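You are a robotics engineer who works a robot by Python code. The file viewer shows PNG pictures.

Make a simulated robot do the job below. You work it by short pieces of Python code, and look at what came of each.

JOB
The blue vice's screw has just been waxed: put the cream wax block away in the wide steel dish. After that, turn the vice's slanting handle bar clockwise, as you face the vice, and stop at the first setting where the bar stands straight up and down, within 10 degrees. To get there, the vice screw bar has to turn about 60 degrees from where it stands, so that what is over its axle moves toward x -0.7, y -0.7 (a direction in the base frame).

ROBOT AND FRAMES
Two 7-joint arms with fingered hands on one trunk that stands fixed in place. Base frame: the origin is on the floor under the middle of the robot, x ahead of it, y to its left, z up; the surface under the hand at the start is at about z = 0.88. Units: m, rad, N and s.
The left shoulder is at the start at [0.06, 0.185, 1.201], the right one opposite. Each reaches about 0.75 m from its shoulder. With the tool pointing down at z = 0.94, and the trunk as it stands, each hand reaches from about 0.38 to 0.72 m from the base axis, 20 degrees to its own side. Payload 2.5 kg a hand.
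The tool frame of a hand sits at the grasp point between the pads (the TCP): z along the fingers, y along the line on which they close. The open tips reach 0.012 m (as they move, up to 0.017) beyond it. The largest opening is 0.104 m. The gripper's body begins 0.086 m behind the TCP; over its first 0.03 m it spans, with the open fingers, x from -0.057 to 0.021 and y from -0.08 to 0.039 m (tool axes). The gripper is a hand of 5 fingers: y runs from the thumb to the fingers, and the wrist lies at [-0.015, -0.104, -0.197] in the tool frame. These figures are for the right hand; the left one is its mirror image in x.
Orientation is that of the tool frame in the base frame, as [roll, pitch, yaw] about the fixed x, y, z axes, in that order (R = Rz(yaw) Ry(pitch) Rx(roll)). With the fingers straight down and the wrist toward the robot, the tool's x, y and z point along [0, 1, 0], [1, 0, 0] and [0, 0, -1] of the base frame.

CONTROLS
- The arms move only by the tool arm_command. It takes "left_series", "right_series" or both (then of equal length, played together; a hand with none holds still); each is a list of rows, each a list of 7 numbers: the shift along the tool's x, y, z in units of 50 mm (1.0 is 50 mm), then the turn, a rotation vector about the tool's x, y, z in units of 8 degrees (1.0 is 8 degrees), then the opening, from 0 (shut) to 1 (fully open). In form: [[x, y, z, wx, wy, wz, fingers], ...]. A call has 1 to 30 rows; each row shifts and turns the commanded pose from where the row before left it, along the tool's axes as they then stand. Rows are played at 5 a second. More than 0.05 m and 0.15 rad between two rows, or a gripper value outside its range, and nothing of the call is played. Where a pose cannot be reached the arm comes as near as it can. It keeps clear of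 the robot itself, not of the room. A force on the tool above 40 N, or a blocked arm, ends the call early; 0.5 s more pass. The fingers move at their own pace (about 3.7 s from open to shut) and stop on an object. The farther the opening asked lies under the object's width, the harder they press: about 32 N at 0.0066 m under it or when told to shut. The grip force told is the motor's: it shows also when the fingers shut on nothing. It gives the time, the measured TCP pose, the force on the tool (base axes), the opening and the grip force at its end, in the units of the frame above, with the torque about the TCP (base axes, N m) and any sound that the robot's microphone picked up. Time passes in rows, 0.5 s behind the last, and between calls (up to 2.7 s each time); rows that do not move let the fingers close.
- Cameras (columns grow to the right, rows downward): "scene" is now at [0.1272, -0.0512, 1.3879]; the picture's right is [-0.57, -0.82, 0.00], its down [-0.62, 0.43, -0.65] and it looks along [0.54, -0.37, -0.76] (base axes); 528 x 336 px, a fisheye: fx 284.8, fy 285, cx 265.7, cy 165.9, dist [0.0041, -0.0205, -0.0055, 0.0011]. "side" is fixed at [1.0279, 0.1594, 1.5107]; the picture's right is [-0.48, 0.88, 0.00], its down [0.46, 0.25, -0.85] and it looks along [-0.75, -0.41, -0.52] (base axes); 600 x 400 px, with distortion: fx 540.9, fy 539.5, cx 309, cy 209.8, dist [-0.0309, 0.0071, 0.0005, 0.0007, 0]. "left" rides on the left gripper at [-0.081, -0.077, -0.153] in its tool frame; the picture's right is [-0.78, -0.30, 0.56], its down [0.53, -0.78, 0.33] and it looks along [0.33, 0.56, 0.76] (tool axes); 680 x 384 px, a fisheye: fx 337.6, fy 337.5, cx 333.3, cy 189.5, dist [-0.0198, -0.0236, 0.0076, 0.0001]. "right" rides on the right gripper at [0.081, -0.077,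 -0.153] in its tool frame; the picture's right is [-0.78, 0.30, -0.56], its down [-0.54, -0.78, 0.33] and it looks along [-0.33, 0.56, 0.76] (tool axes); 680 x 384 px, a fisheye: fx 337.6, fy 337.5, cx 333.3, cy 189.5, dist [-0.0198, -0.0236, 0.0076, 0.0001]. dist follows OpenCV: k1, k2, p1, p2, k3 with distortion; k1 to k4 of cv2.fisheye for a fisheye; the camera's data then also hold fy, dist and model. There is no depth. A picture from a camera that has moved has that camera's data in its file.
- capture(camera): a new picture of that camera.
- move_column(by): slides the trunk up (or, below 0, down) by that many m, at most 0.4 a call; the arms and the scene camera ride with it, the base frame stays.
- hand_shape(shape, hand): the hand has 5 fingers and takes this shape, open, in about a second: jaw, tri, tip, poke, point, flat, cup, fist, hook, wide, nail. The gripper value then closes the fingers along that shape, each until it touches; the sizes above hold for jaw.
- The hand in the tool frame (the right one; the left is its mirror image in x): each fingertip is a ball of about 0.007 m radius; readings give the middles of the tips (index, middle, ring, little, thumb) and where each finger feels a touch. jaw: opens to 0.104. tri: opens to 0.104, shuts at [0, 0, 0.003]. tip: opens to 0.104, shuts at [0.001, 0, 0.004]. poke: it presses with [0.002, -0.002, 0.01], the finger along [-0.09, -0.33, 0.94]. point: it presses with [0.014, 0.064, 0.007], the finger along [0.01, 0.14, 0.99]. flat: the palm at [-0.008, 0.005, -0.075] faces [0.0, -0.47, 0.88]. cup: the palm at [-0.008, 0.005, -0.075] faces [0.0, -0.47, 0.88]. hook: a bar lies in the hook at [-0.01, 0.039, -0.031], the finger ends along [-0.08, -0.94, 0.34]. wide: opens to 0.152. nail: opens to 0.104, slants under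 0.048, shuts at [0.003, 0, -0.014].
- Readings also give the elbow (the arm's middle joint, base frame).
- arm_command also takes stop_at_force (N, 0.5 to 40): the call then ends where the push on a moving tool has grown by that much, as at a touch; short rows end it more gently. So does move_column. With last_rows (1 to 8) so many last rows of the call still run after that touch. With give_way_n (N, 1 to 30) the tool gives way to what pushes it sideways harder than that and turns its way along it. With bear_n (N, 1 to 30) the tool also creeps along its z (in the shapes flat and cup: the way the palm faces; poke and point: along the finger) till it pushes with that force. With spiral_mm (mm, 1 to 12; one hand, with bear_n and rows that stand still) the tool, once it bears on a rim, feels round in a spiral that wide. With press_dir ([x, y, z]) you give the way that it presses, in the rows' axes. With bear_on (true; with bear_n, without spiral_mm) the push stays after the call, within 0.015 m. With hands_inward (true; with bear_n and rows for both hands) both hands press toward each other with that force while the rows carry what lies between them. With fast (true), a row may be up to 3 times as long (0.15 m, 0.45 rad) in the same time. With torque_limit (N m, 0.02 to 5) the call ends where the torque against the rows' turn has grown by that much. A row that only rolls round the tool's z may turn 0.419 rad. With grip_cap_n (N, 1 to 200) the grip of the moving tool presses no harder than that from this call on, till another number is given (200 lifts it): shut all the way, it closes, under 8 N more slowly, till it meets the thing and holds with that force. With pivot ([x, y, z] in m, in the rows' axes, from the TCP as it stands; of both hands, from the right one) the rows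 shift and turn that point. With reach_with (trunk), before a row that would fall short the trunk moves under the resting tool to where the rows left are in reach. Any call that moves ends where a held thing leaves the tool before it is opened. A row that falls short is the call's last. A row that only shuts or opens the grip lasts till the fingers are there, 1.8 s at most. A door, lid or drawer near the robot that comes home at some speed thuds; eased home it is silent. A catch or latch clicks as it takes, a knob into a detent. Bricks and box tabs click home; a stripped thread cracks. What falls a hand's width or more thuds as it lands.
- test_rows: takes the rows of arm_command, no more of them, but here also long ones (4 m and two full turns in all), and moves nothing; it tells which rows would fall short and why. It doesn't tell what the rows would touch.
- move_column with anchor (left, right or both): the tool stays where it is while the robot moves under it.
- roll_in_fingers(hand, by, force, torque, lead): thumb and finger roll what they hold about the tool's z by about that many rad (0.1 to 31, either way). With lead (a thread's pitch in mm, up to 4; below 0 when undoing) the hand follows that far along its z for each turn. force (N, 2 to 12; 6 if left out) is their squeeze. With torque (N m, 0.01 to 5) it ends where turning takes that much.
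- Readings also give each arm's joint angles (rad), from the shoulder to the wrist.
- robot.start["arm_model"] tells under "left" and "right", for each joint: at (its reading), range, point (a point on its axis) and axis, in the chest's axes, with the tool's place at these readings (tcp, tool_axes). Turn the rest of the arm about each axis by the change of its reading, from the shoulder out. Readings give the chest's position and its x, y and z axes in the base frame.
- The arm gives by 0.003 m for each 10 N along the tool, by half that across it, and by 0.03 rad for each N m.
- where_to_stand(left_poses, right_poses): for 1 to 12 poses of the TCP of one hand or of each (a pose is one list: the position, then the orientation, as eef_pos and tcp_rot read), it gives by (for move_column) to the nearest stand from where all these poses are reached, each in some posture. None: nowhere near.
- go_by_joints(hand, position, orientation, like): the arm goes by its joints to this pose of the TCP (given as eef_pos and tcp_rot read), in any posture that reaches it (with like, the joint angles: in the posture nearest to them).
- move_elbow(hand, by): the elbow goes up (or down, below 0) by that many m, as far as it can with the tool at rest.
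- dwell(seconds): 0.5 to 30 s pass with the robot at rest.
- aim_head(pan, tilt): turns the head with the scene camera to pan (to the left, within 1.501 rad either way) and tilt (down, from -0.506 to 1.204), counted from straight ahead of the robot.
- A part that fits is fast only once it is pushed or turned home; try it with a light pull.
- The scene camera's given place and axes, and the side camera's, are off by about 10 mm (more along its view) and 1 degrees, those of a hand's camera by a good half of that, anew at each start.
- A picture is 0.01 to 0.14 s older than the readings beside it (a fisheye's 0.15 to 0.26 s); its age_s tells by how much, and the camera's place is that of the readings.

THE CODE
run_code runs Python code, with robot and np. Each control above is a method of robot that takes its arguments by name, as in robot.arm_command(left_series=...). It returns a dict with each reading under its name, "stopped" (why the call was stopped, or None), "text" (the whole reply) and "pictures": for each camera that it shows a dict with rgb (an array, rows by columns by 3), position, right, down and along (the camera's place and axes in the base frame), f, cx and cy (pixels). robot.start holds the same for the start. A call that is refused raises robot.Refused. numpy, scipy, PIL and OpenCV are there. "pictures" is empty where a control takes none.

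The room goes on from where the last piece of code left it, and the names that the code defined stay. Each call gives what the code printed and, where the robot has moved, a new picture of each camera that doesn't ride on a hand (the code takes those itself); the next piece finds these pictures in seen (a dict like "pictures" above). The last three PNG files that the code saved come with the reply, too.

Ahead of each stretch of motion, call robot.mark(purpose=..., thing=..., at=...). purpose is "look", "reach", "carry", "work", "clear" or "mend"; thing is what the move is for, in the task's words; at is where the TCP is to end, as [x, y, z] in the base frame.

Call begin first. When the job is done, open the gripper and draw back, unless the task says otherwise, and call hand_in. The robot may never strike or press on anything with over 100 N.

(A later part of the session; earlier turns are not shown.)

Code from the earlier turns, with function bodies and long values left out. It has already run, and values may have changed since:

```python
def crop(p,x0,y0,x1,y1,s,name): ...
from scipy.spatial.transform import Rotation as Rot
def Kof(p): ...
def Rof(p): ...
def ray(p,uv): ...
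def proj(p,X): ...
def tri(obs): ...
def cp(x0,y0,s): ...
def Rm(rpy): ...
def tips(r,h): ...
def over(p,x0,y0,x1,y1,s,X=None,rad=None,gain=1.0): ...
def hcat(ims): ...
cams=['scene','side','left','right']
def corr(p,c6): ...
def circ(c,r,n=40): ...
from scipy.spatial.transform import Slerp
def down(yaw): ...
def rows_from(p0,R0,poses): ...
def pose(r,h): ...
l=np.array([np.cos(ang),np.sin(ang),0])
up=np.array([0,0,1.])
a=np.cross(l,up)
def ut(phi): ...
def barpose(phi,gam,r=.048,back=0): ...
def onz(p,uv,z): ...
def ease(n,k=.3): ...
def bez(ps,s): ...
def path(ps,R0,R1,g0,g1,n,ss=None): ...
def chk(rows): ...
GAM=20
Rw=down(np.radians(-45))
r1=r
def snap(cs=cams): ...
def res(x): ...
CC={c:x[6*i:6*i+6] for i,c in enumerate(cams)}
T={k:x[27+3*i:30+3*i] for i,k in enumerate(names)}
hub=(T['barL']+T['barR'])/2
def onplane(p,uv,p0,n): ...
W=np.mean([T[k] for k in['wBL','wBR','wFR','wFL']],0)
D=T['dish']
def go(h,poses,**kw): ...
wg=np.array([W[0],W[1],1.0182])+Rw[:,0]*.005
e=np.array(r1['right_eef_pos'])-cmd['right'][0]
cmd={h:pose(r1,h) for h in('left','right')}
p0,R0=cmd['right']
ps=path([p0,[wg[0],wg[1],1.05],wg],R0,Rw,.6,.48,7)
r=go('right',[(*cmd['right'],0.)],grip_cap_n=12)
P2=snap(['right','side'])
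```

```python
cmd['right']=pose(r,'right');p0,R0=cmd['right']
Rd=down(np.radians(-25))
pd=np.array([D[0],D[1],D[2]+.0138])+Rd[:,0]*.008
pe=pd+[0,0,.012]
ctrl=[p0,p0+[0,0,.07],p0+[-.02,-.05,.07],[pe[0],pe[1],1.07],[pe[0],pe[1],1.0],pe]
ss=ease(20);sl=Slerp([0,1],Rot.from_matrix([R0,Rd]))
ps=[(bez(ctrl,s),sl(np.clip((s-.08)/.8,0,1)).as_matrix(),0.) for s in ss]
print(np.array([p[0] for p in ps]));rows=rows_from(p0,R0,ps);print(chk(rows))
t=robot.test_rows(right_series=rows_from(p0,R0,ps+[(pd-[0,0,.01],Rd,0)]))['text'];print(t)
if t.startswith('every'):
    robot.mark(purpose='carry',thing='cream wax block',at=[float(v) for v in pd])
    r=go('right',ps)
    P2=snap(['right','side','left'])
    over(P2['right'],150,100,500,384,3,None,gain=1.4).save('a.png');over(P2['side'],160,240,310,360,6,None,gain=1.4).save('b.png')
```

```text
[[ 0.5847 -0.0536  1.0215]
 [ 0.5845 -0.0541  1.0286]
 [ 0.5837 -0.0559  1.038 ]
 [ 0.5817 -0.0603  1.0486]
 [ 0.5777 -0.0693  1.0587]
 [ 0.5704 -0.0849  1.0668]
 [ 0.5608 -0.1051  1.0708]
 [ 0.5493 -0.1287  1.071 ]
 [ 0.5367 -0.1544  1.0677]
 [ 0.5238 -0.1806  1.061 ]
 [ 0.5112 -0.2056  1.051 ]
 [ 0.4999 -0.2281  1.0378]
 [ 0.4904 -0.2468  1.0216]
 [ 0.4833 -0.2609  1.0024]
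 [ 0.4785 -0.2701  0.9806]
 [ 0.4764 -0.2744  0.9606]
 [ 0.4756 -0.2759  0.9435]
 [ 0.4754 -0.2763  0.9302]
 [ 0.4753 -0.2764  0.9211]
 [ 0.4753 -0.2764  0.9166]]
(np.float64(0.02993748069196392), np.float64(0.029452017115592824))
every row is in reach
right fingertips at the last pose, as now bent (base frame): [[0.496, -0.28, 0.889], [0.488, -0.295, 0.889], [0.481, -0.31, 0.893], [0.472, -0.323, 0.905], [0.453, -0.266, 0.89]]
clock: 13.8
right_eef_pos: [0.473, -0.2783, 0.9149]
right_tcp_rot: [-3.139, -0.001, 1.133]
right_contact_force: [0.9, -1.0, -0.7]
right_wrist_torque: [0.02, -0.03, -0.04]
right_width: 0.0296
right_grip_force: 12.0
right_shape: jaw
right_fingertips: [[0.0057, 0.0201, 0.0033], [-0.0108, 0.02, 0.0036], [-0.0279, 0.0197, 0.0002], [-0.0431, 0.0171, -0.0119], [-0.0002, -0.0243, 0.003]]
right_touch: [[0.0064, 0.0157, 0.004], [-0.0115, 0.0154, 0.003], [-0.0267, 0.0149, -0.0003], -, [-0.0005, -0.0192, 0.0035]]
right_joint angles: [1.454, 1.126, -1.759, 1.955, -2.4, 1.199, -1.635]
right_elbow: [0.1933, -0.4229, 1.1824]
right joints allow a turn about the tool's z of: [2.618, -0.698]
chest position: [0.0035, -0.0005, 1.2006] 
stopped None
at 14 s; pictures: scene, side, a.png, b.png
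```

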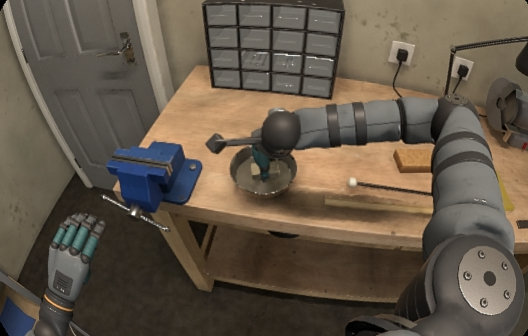

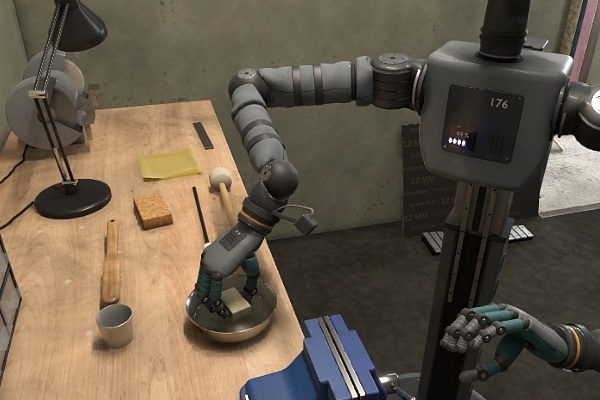

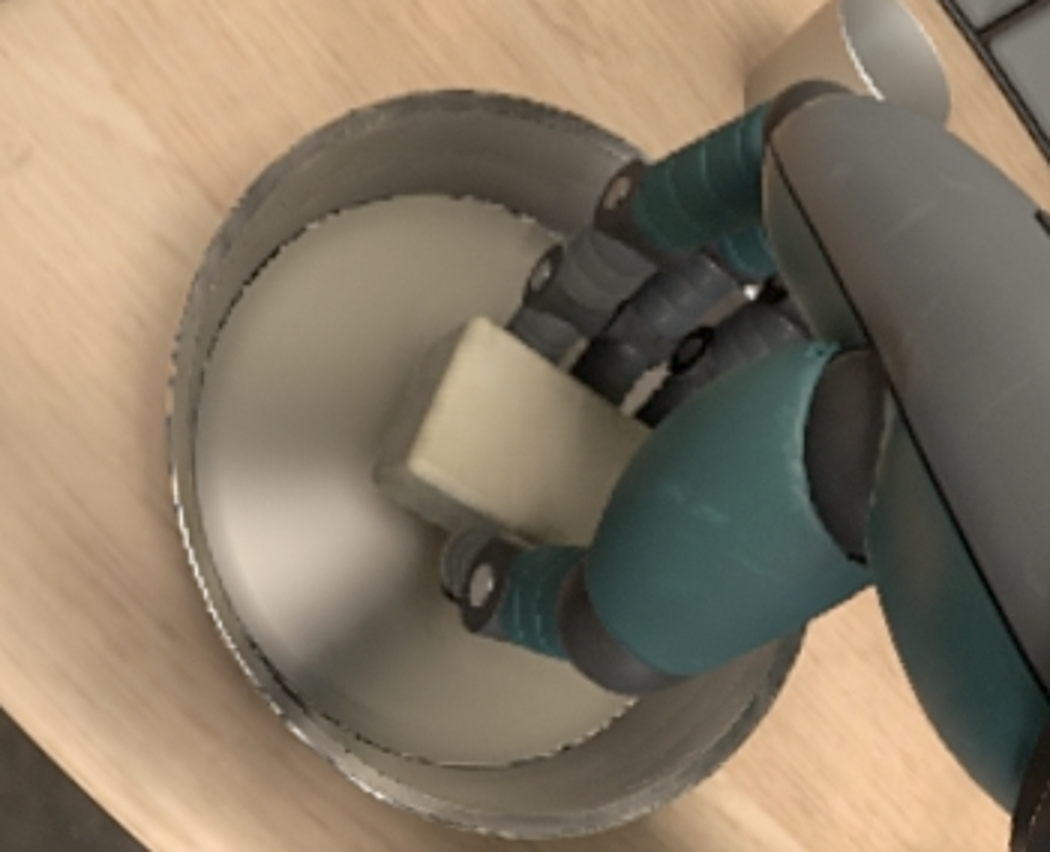

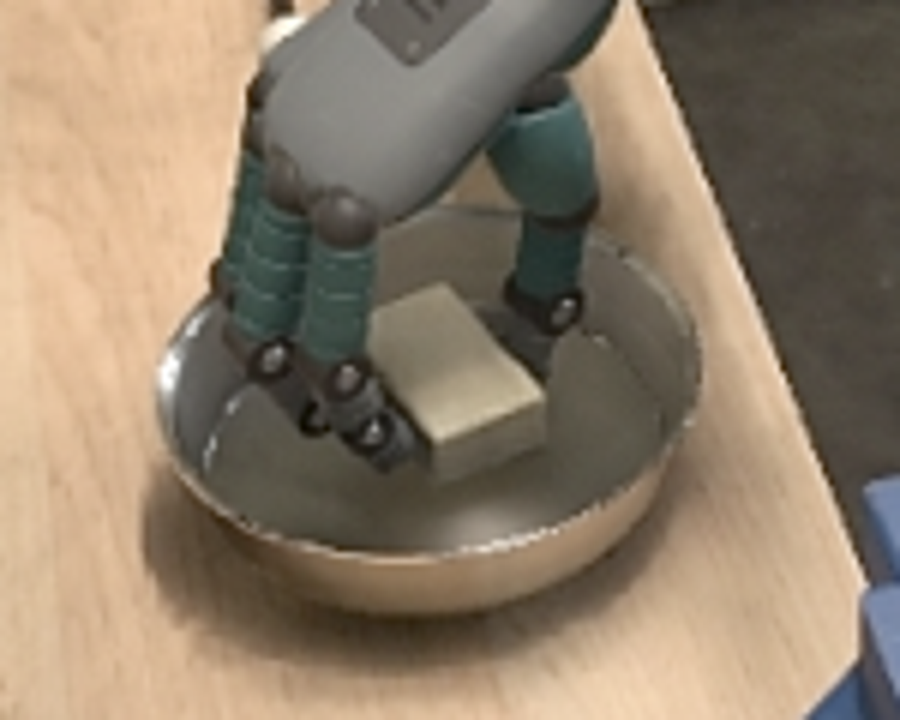

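```python
cmd['right']=pose(r,'right');p0,R0=cmd['right']
ps=[(p0+[0,0,-.0025*i],R0,0.) for i in range(1,8)]
r=go('right',ps,stop_at_force=2.5)
```

```text
clock: 15.5
right_eef_pos: [0.4755, -0.2758, 0.9067]
right_tcp_rot: [-3.139, -0.002, 1.132]
right_contact_force: [0.9, -1.4, -0.1]
right_wrist_torque: [0.01, 0.0, 0.03]
right_width: 0.0296
right_grip_force: 12.3
right_shape: jaw
right_fingertips: [[0.0057, 0.0201, 0.0033], [-0.0108, 0.02, 0.0036], [-0.0279, 0.0197, 0.0002], [-0.0431, 0.0171, -0.0119], [-0.0002, -0.0243, 0.003]]
right_touch: [[0.0071, 0.0157, 0.0042], [-0.011, 0.0153, 0.0041], [-0.0266, 0.0136, 0.0002], -, [0.0, -0.0193, 0.0036]]
right_joint angles: [1.431, 1.108, -1.765, 1.934, -2.421, 1.183, -1.621]
right_elbow: [0.1956, -0.4171, 1.1759]
right joints allow a turn about the tool's z of: [2.443, -0.873]
chest position: [0.0036, -0.0005, 1.2005]
stopped in row 6 (right hand): the force on the tool changed by as much as was asked; the commanded pose now lies on the row's line, as far along as the tool got 
stopped stopped in row 6 (right hand): the force on the tool changed by as much as was asked; the commanded pose now lies on the row's line, as far along as the tool got
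at 16 s; pictures: scene, side
```

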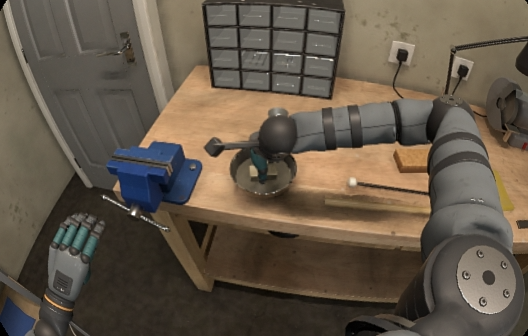

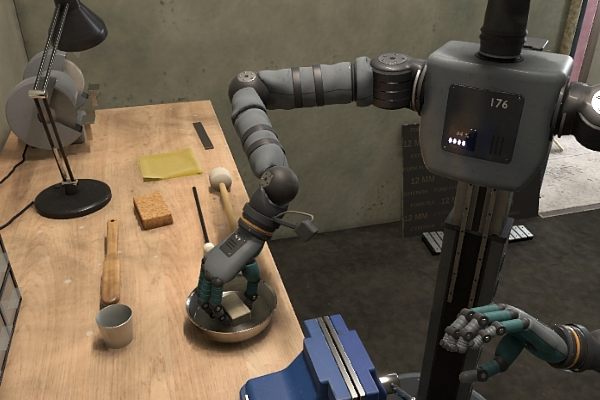

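```python
p0,R0=cmd['right']
pc=np.array([.43,-.29,1.07])
robot.mark(purpose='clear',thing='cream wax block',at=[float(v) for v in pc])
ss=ease(11);sl=Slerp([0,1],Rot.from_matrix([R0,down(0)]))
ps=[(p0,R0,.48)]*5+[(bez([p0,p0+[0,0,.08],p0+[0,0,.13],pc],s),sl(np.clip((s-.25)/.75,0,1)).as_matrix(),.48) for s in ss]
r=go('right',ps);r3=r
P3=snap();Q3={c:corr(P3[c],CC[c]) for c in cams}
X=np.array([T['barL'],T['barR'],hub,D])
over(Q3['right'],0,0,680,384,2,X).save('a.png');over(Q3['side'],160,240,310,360,6,X).save('b.png')
print(r['left_eef_pos'],r['left_tcp_rot'])
```

```text
clock: 20.2
right_eef_pos: [0.4297, -0.2917, 1.0695]
right_tcp_rot: [-3.141, -0.003, 1.572]
right_contact_force: [-0.1, -0.4, -0.5]
right_wrist_torque: [0.02, 0.0, 0.01]
right_width: 0.0486
right_grip_force: 0.1
right_shape: jaw
right_fingertips: [[0.0055, 0.0311, 0.0039], [-0.0109, 0.0324, 0.0036], [-0.0276, 0.033, 0.0004], [-0.0431, 0.0352, -0.0127], [0.0001, -0.0325, 0.0035]]
right_joint angles: [1.758, 1.429, -1.503, 2.1, -1.826, 1.271, -2.435]
right_elbow: [0.1154, -0.4488, 1.2158]
right joints allow a turn about the tool's z of: [5.585, -0.349]
chest position: [0.003, -0.0008, 1.2006] 
stopped None
[0.4735, 0.0904, 0.9755] [1.915, -0.512, 0.79]
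at 20 s; pictures: scene, side, a.png, b.png
```

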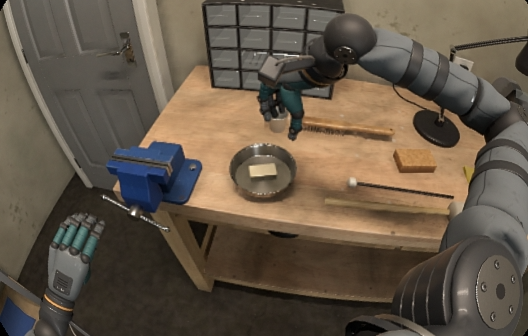

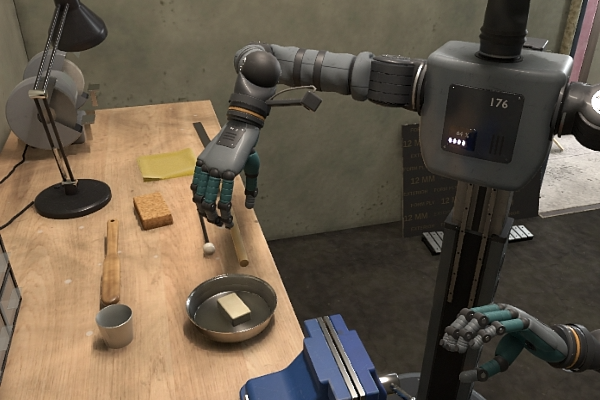

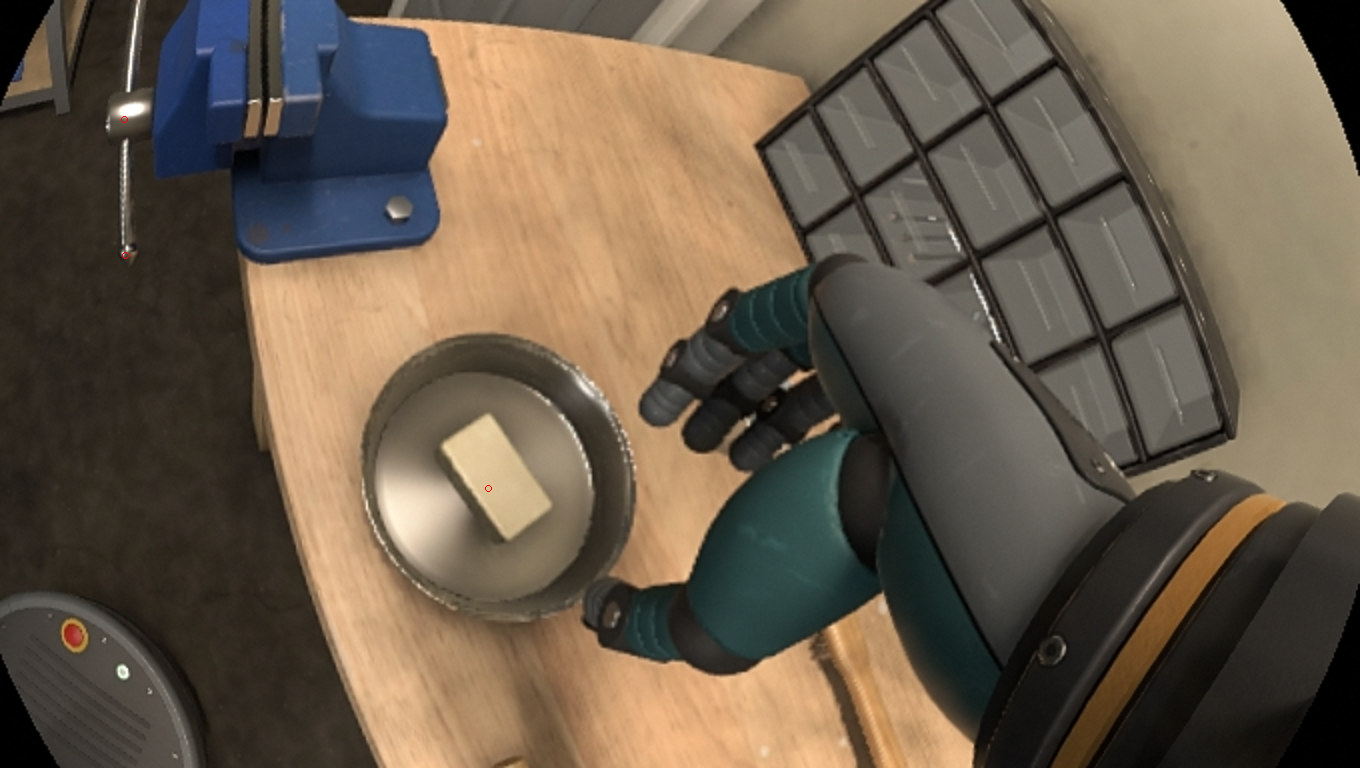

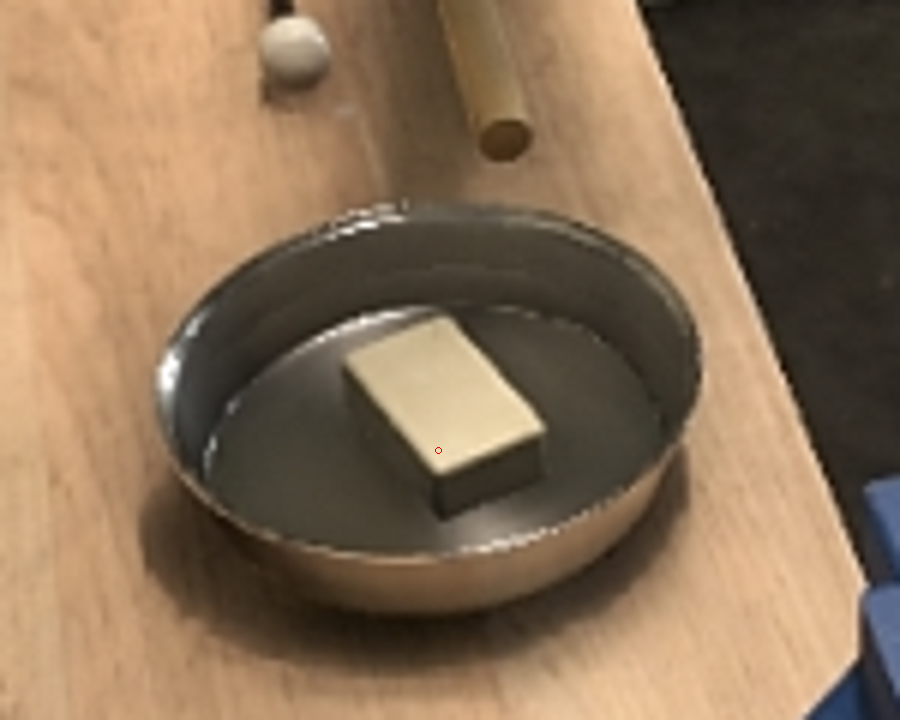

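```python
hub=np.array([.5130,.0086,.926]);PH0=30.2
cmd['left']=pose(r3,'left');p0,R0=cmd['left']
pg,Rg=barpose(PH0,GAM,back=.0005)
ps=path([p0,barpose(PH0,GAM,back=.04)[0],pg],R0,Rg,.36,.27,9)
ext=[(*barpose(f,GAM),0) for f in (45,60,75,90,96)]+[(*barpose(90,GAM,back=.1),.4)]
t=robot.test_rows(left_series=rows_from(p0,R0,ps+ext))['text'];print(t)
if t.startswith('every'):
    robot.mark(purpose='reach',thing="vice's handle bar",at=[float(v) for v in pg])
    r=go('left',ps);print(pg,Rot.from_matrix(Rg).as_euler('xyz'))
    P4=snap();Q4={c:corr(P4[c],CC[c]) for c in cams}
    over(Q4['left'],200,0,680,384,3,X,gain=1.5).save('a.png');over(Q4['scene'],60,130,220,270,6,X,gain=1.5).save('b.png')
```

```text
every row is in reach
left fingertips at the last pose, as now bent (base frame): [[0.413, 0.026, 0.968], [0.413, 0.026, 0.985], [0.41, 0.028, 1.001], [0.398, 0.031, 1.017], [0.435, 0.074, 0.974]]
clock: 23.1
left_eef_pos: [0.5405, 0.0369, 0.9502]
left_tcp_rot: [1.92, -0.527, 0.782]
left_contact_force: [0.4, -0.4, 0.6]
left_wrist_torque: [-0.02, 0.0, -0.01]
left_width: 0.0277
left_grip_force: 0.2
left_shape: jaw
left_fingertips: [[-0.0054, 0.021, 0.0036], [0.0119, 0.0214, 0.0041], [0.0275, 0.0209, 0.0001], [0.0427, 0.0243, -0.0124], [0.0001, -0.0227, 0.0033]]
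left_joint angles: [0.93, 0.721, -1.609, 1.349, -2.236, -0.817, 2.815]
left_elbow: [0.2335, 0.3482, 1.071]
left joints allow a turn about the tool's z of: [1.92, -4.189]
chest position: [0.0046, -0.001, 1.2016] 
stopped None
[0.542  0.0381 0.9503] [ 1.9199 -0.5271  0.7819]
at 23 s; pictures: scene, side, a.png, b.png
```

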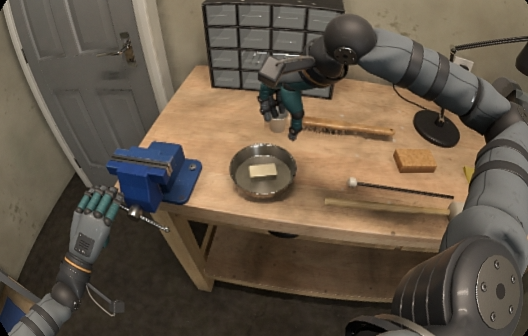

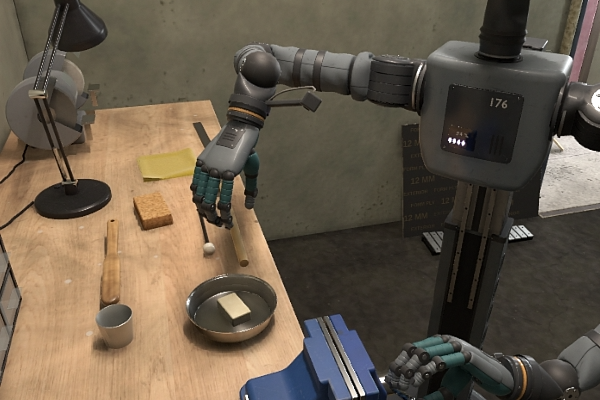

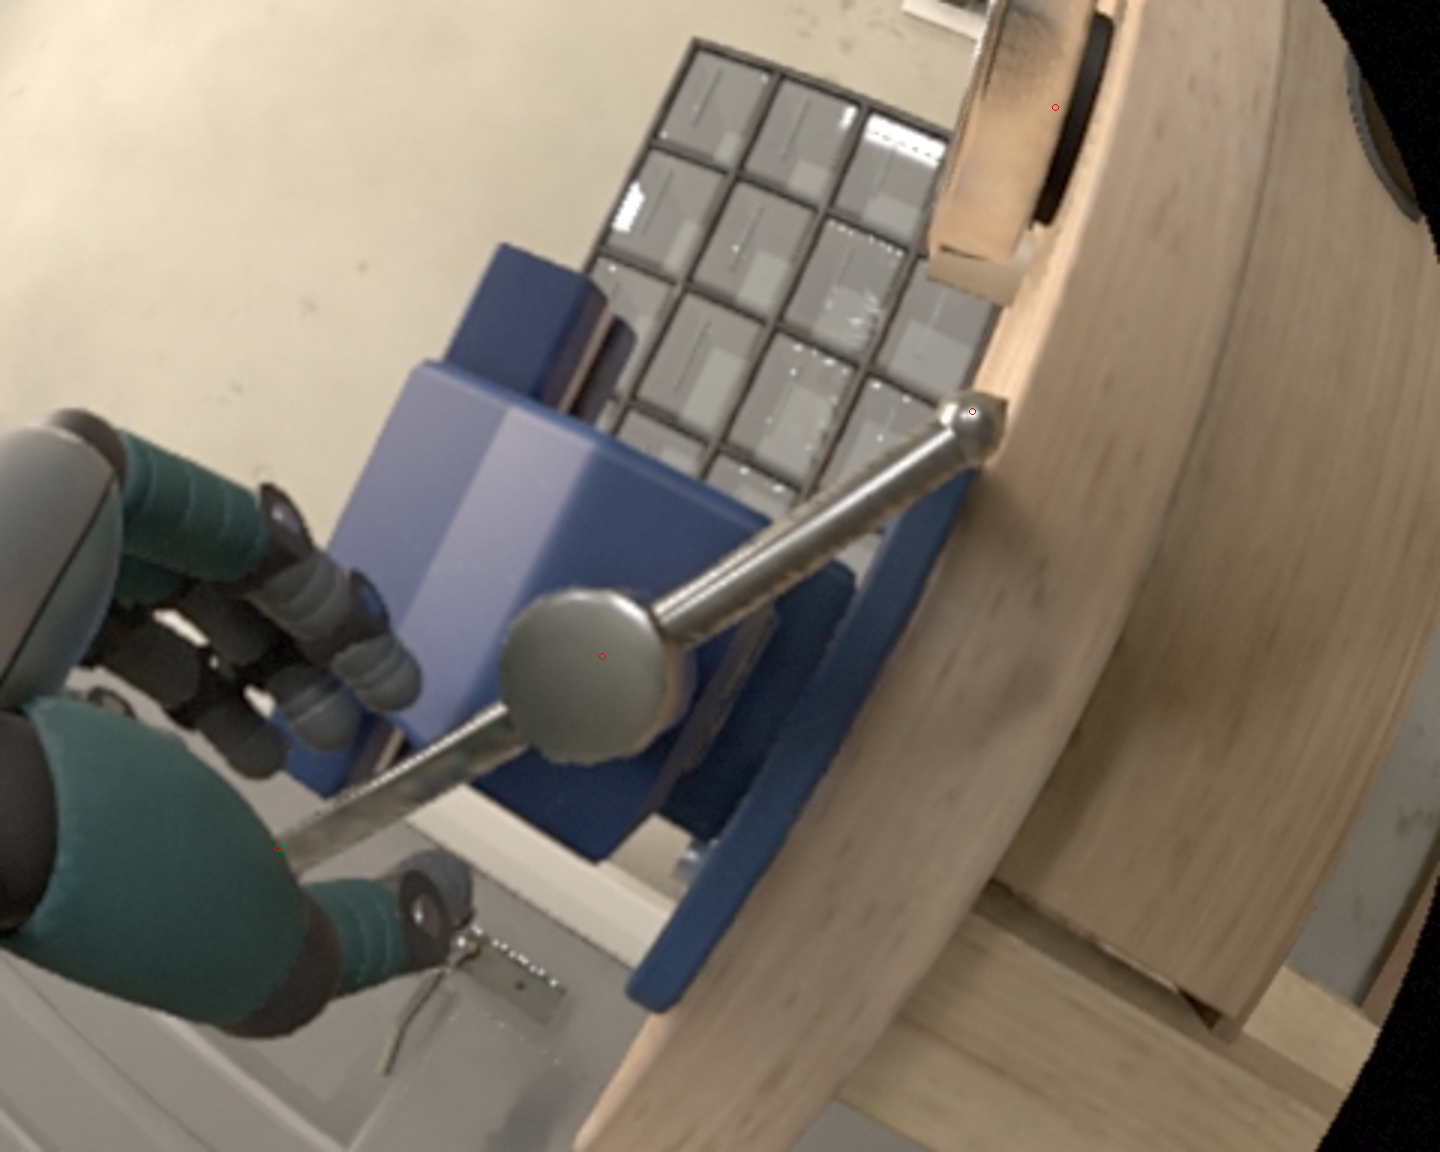

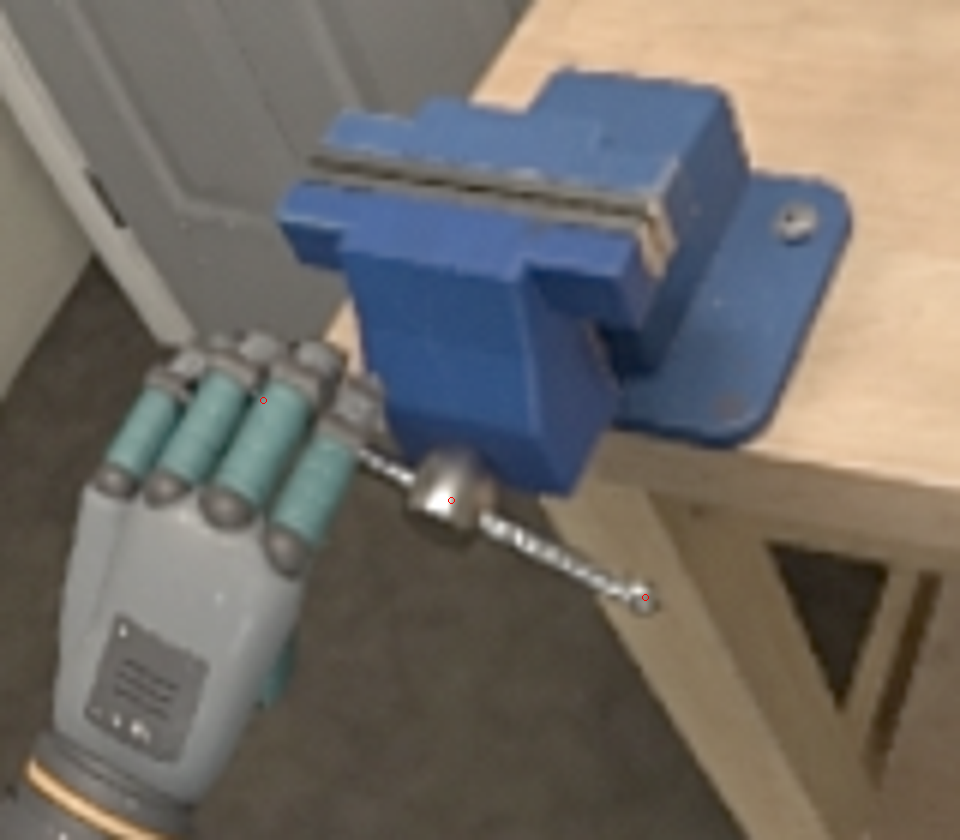

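```python
r=go('left',[(*cmd['left'],0.)],grip_cap_n=24);r5=r
P5=snap(['left']);Q5={c:corr(P5[c],CC[c]) for c in P5}
over(Q5['left'],200,0,680,384,3,X,gain=1.5).save('a.png')
```

```text
clock: 24.9
left_eef_pos: [0.5444, 0.0366, 0.9498]
left_tcp_rot: [1.921, -0.529, 0.784]
left_contact_force: [5.9, -2.5, -0.4]
left_mean force: [0.83, -0.24, 0.14]
left_wrist_torque: [-0.02, -0.01, 0.06]
left_width: 0.0025
left_grip_force: 24.0
left_shape: jaw
left_fingertips: [[-0.011, 0.0049, 0.003], [0.0092, 0.0056, 0.0042], [0.0281, 0.0092, -0.0007], [0.0428, 0.0043, -0.0131], [-0.0001, -0.0107, 0.0023]]
left_touch: [[-0.011, 0.0024, 0.0004], [0.0102, 0.002, 0.0013], [0.028, 0.0034, -0.0016], -, [-0.0015, -0.0074, -0.0001]]
left_joint angles: [0.932, 0.721, -1.607, 1.349, -2.234, -0.815, 2.813]
left_elbow: [0.2335, 0.3482, 1.071]
left joints allow a turn about the tool's z of: [1.92, -4.189]
chest position: [0.0075, -0.0018, 1.2005] 
stopped None
at 25 s; pictures: scene, side, a.png
```

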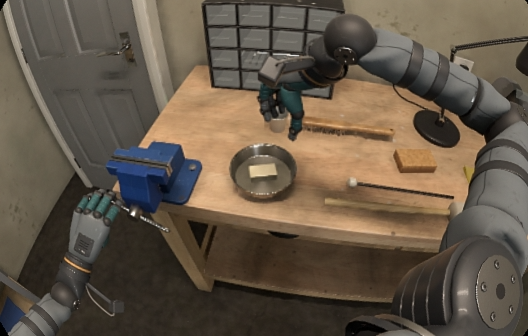

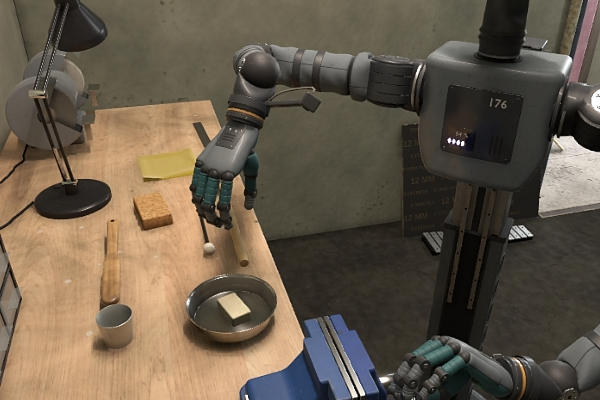

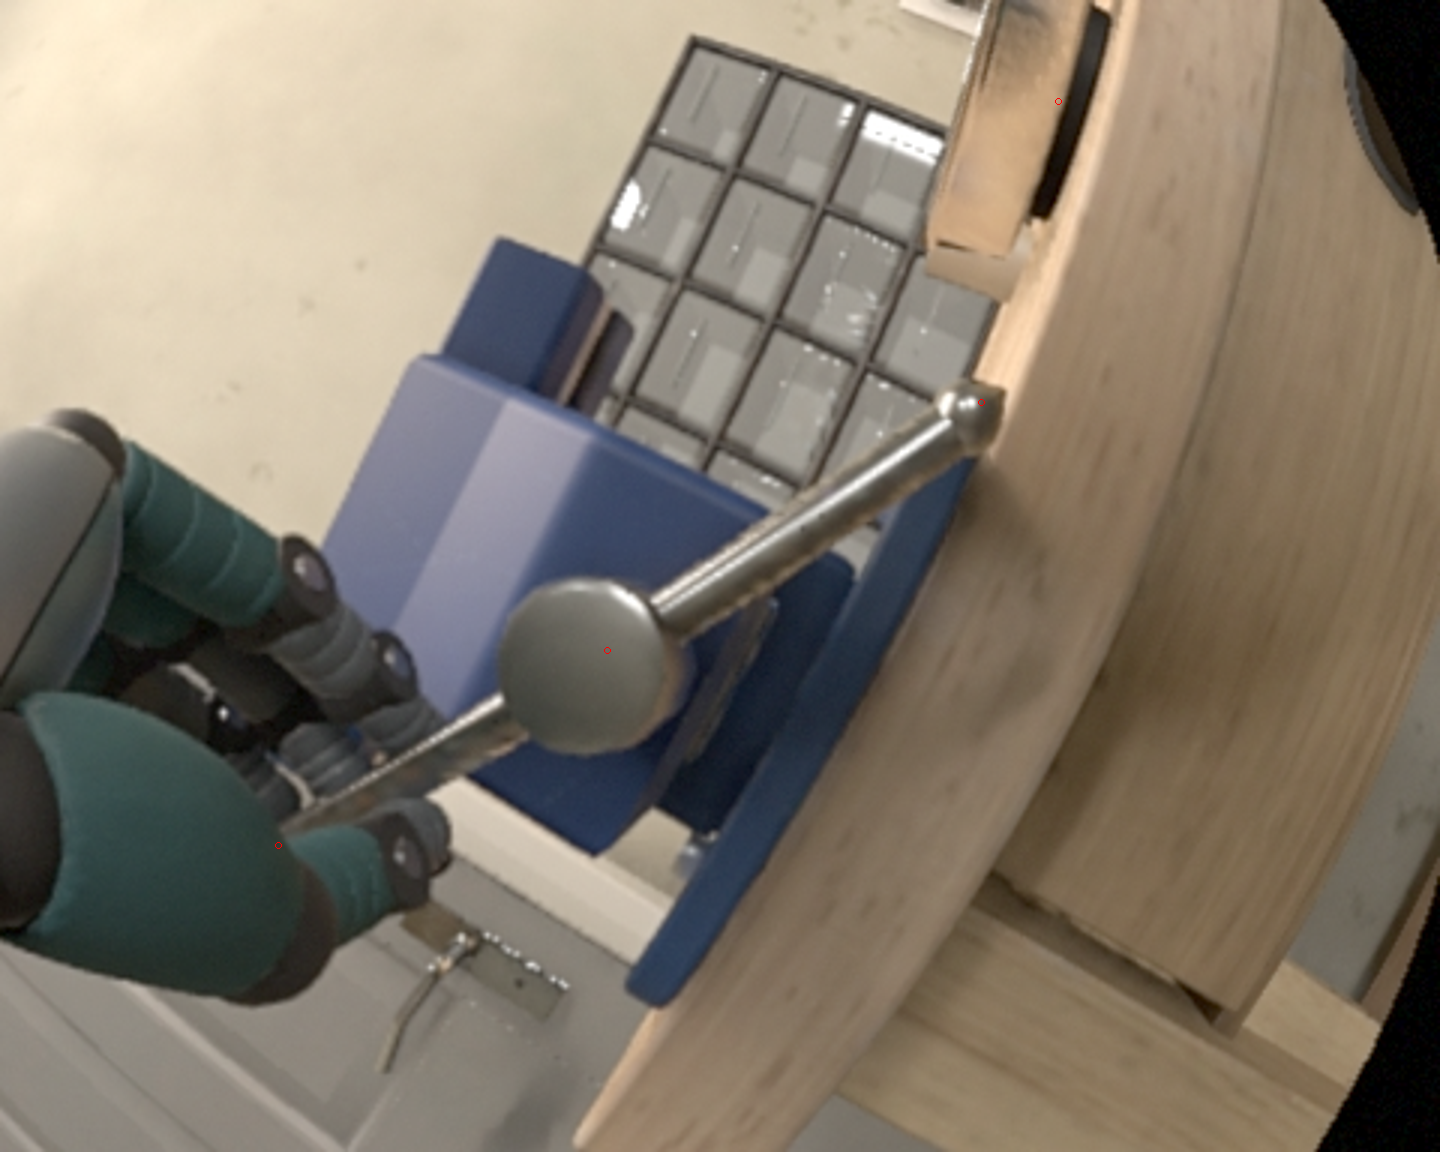

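```python
p0=np.array([.5412,.0372,.9502]);R0=Rg;cmd['left']=(p0,R0)
def about(p,R,deg):
    M=Rot.from_rotvec(a*np.radians(deg)).as_matrix();return hub+M@(p-hub),M@R
ps=[(*about(p0,R0,60*s),0.) for s in ease(16)]
print(ps[-1][0],chk(rows_from(p0,R0,ps)))
assert ps[-1][0][2]>.97
robot.mark(purpose='work',thing="vice's handle bar",at=[float(v) for v in ps[-1][0]])
r=go('left',ps);r6=r
P6=snap();Q6={c:corr(P6[c],CC[c]) for c in cams}
Xv=np.array([hub+s*.0755*ut(f)[0] for f in(80,90,100) for s in(1,-1)]+[hub])
over(Q6['left'],200,0,680,384,3,Xv,gain=1.5).save('a.png');over(Q6['scene'],60,130,220,270,6,Xv,gain=1.5).save('b.png')
```

```text
[0.5121 0.0083 0.9729] (np.float64(0.00409972055846678), np.float64(0.08746081997744437))
clock: 28.4
left_eef_pos: [0.5174, 0.0084, 0.9719]
left_tcp_rot: [-1.588, -1.559, -1.995]
left_contact_force: [12.4, -3.7, -1.6]
left_wrist_torque: [0.18, -0.01, -0.01]
left_width: 0.0023
left_grip_force: 23.9
left_shape: jaw
left_fingertips: [[-0.0031, 0.0047, 0.0034], [0.0114, 0.005, 0.003], [0.0273, 0.0087, 0.0006], [0.0428, 0.0043, -0.0131], [-0.0011, -0.0095, 0.002]]
left_touch: [[-0.0027, 0.0032, -0.0027], [0.0111, 0.0022, -0.0002], [0.0266, 0.0039, -0.0024], -, [-0.0015, -0.0061, -0.0028]]
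left_joint angles: [0.948, 0.82, -1.518, 1.681, -2.485, -0.375, 1.962]
left_elbow: [0.2227, 0.3705, 1.0867]
left joints allow a turn about the tool's z of: [1.571, -4.712]
chest position: [0.0066, -0.0029, 1.1999] 
stopped None
at 28 s; pictures: scene, side, a.png, b.png
```

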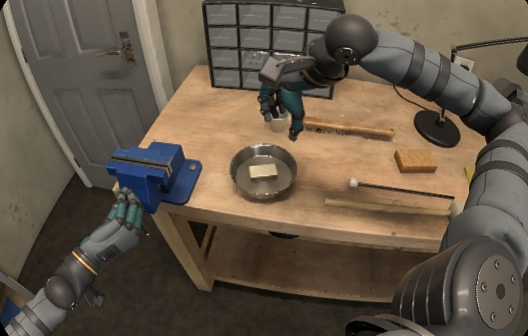

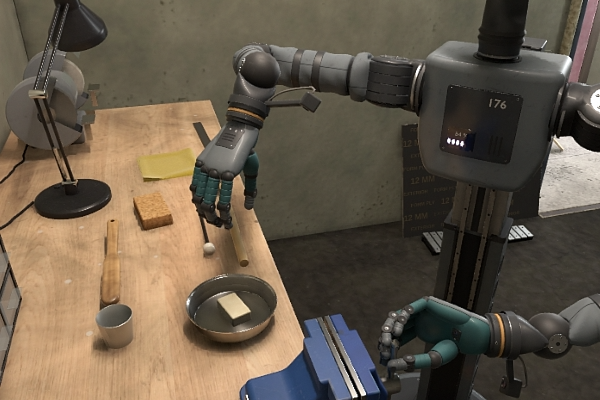

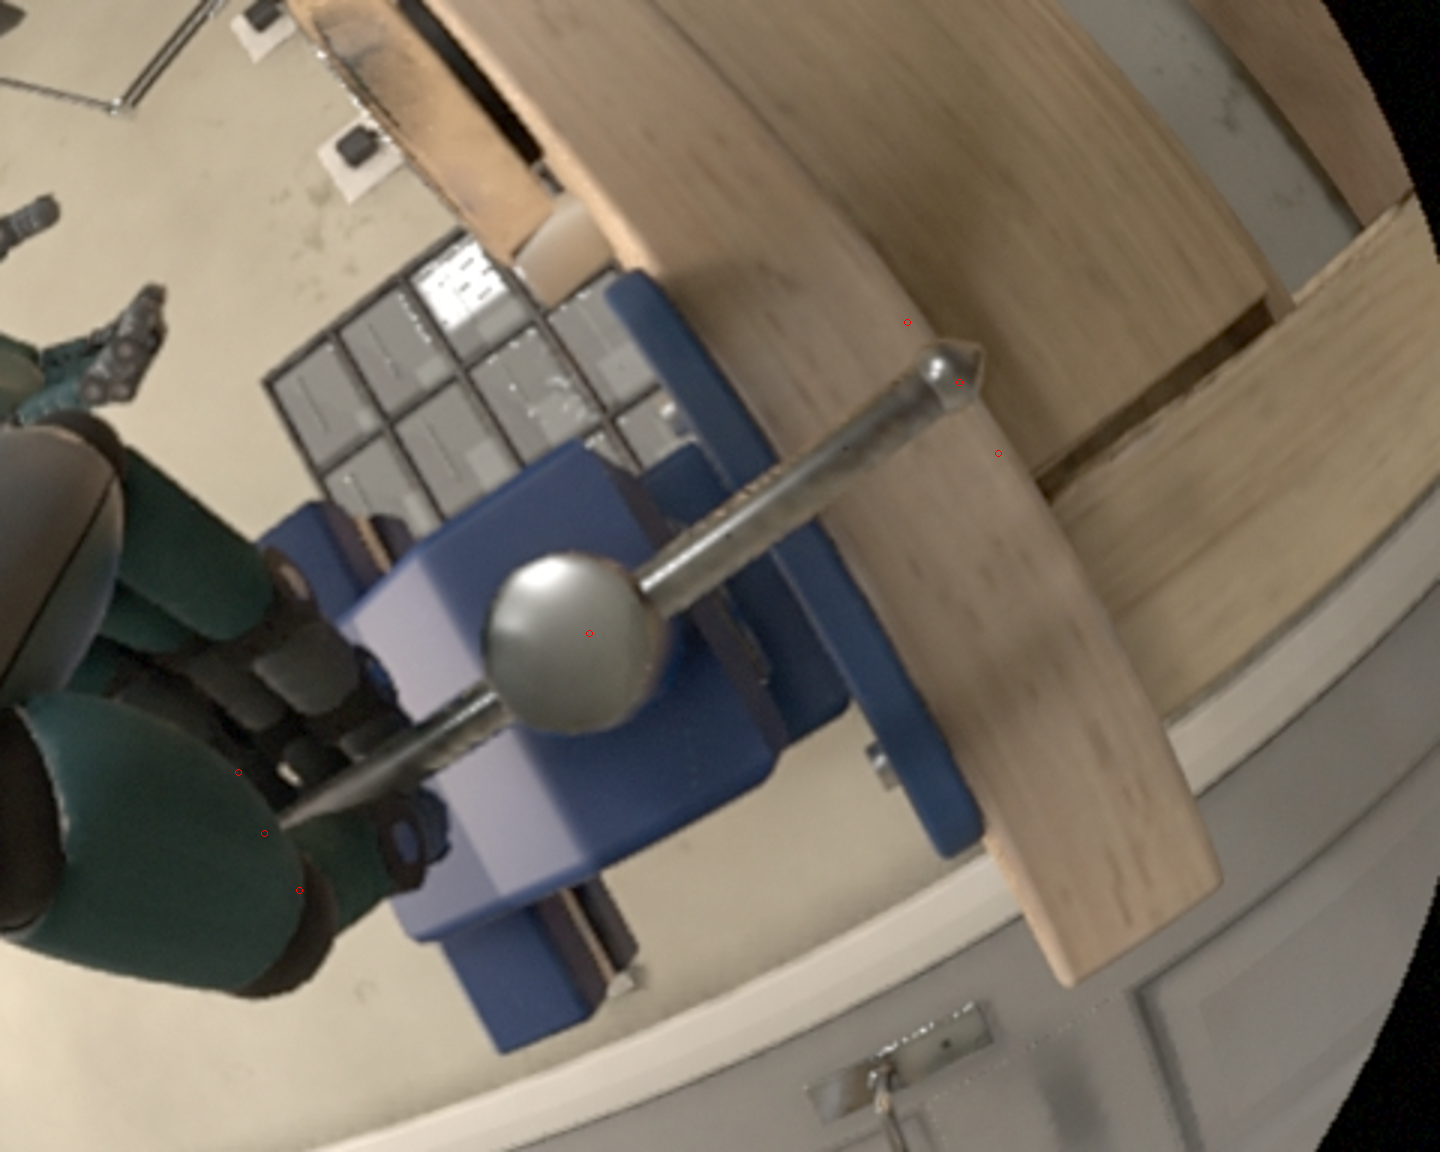

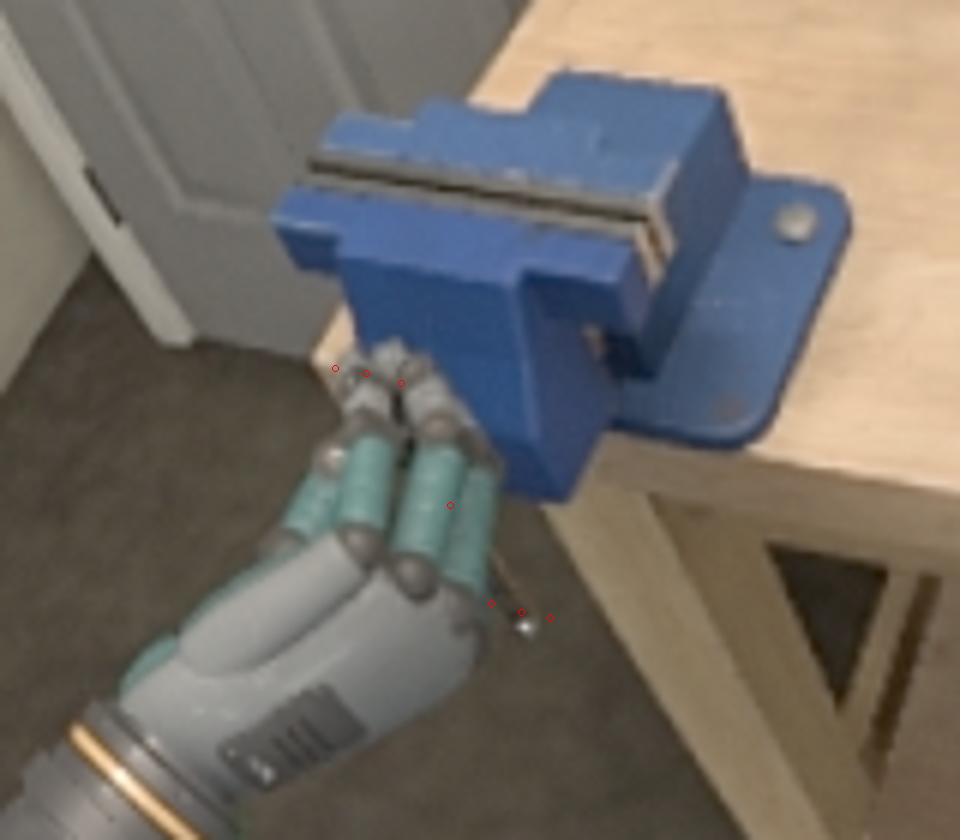

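```python
p0,R0=cmd['left']
p1=p0+l*.002
pb=p1-R0[:,2]*.05-a*.06+l*.01+up*.015
ps=[(p0+l*.002*min(1,(i+1)/2),R0,.4) for i in range(6)]+[(bez([p1,p1-R0[:,2]*.04,pb],s),R0,.4) for s in ease(9)]
t=robot.test_rows(left_series=rows_from(p0,R0,ps))['text'];print(t)
if t.startswith('every'):
    robot.mark(purpose='clear',thing="vice's handle bar",at=[float(v) for v in pb])
    r=go('left',ps);r7=r
    P7=snap();Q7={c:corr(P7[c],CC[c]) for c in cams}
    over(Q7['left'],200,0,680,384,3,Xv,gain=1.5).save('a.png');over(Q7['scene'],80,120,320,260,6,Xv,gain=1.3).save('b.png');over(Q7['right'],0,0,680,384,2,np.r_[Xv,[D]]).save('c.png')
```

```text
every row is in reach
left fingertips at the last pose, as now bent (base frame): [[0.433, 0.076, 0.985], [0.433, 0.076, 0.999], [0.428, 0.074, 1.015], [0.419, 0.084, 1.03], [0.438, 0.089, 0.987]]
clock: 34.6
left_eef_pos: [0.4332, 0.0807, 0.987]
left_tcp_rot: [-1.903, -1.568, -1.683]
left_contact_force: [-0.7, -0.3, -0.2]
left_wrist_torque: [0.02, 0.0, -0.05]
left_width: 0.0403
left_grip_force: 0.0
left_shape: jaw
left_fingertips: [[-0.0061, 0.0286, 0.004], [0.011, 0.028, 0.0042], [0.0271, 0.0275, 0.0002], [0.0431, 0.0303, -0.0116], [0.0003, -0.0275, 0.0034]]
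left_joint angles: [0.853, 1.199, -1.545, 1.998, -2.477, -0.483, 1.894]
left_elbow: [0.1467, 0.431, 1.1236]
left joints allow a turn about the tool's z of: [1.396, -5.236]
chest position: [0.0042, -0.0002, 1.2006] 
stopped None
at 35 s; pictures: scene, side, a.png, b.png, c.png
```

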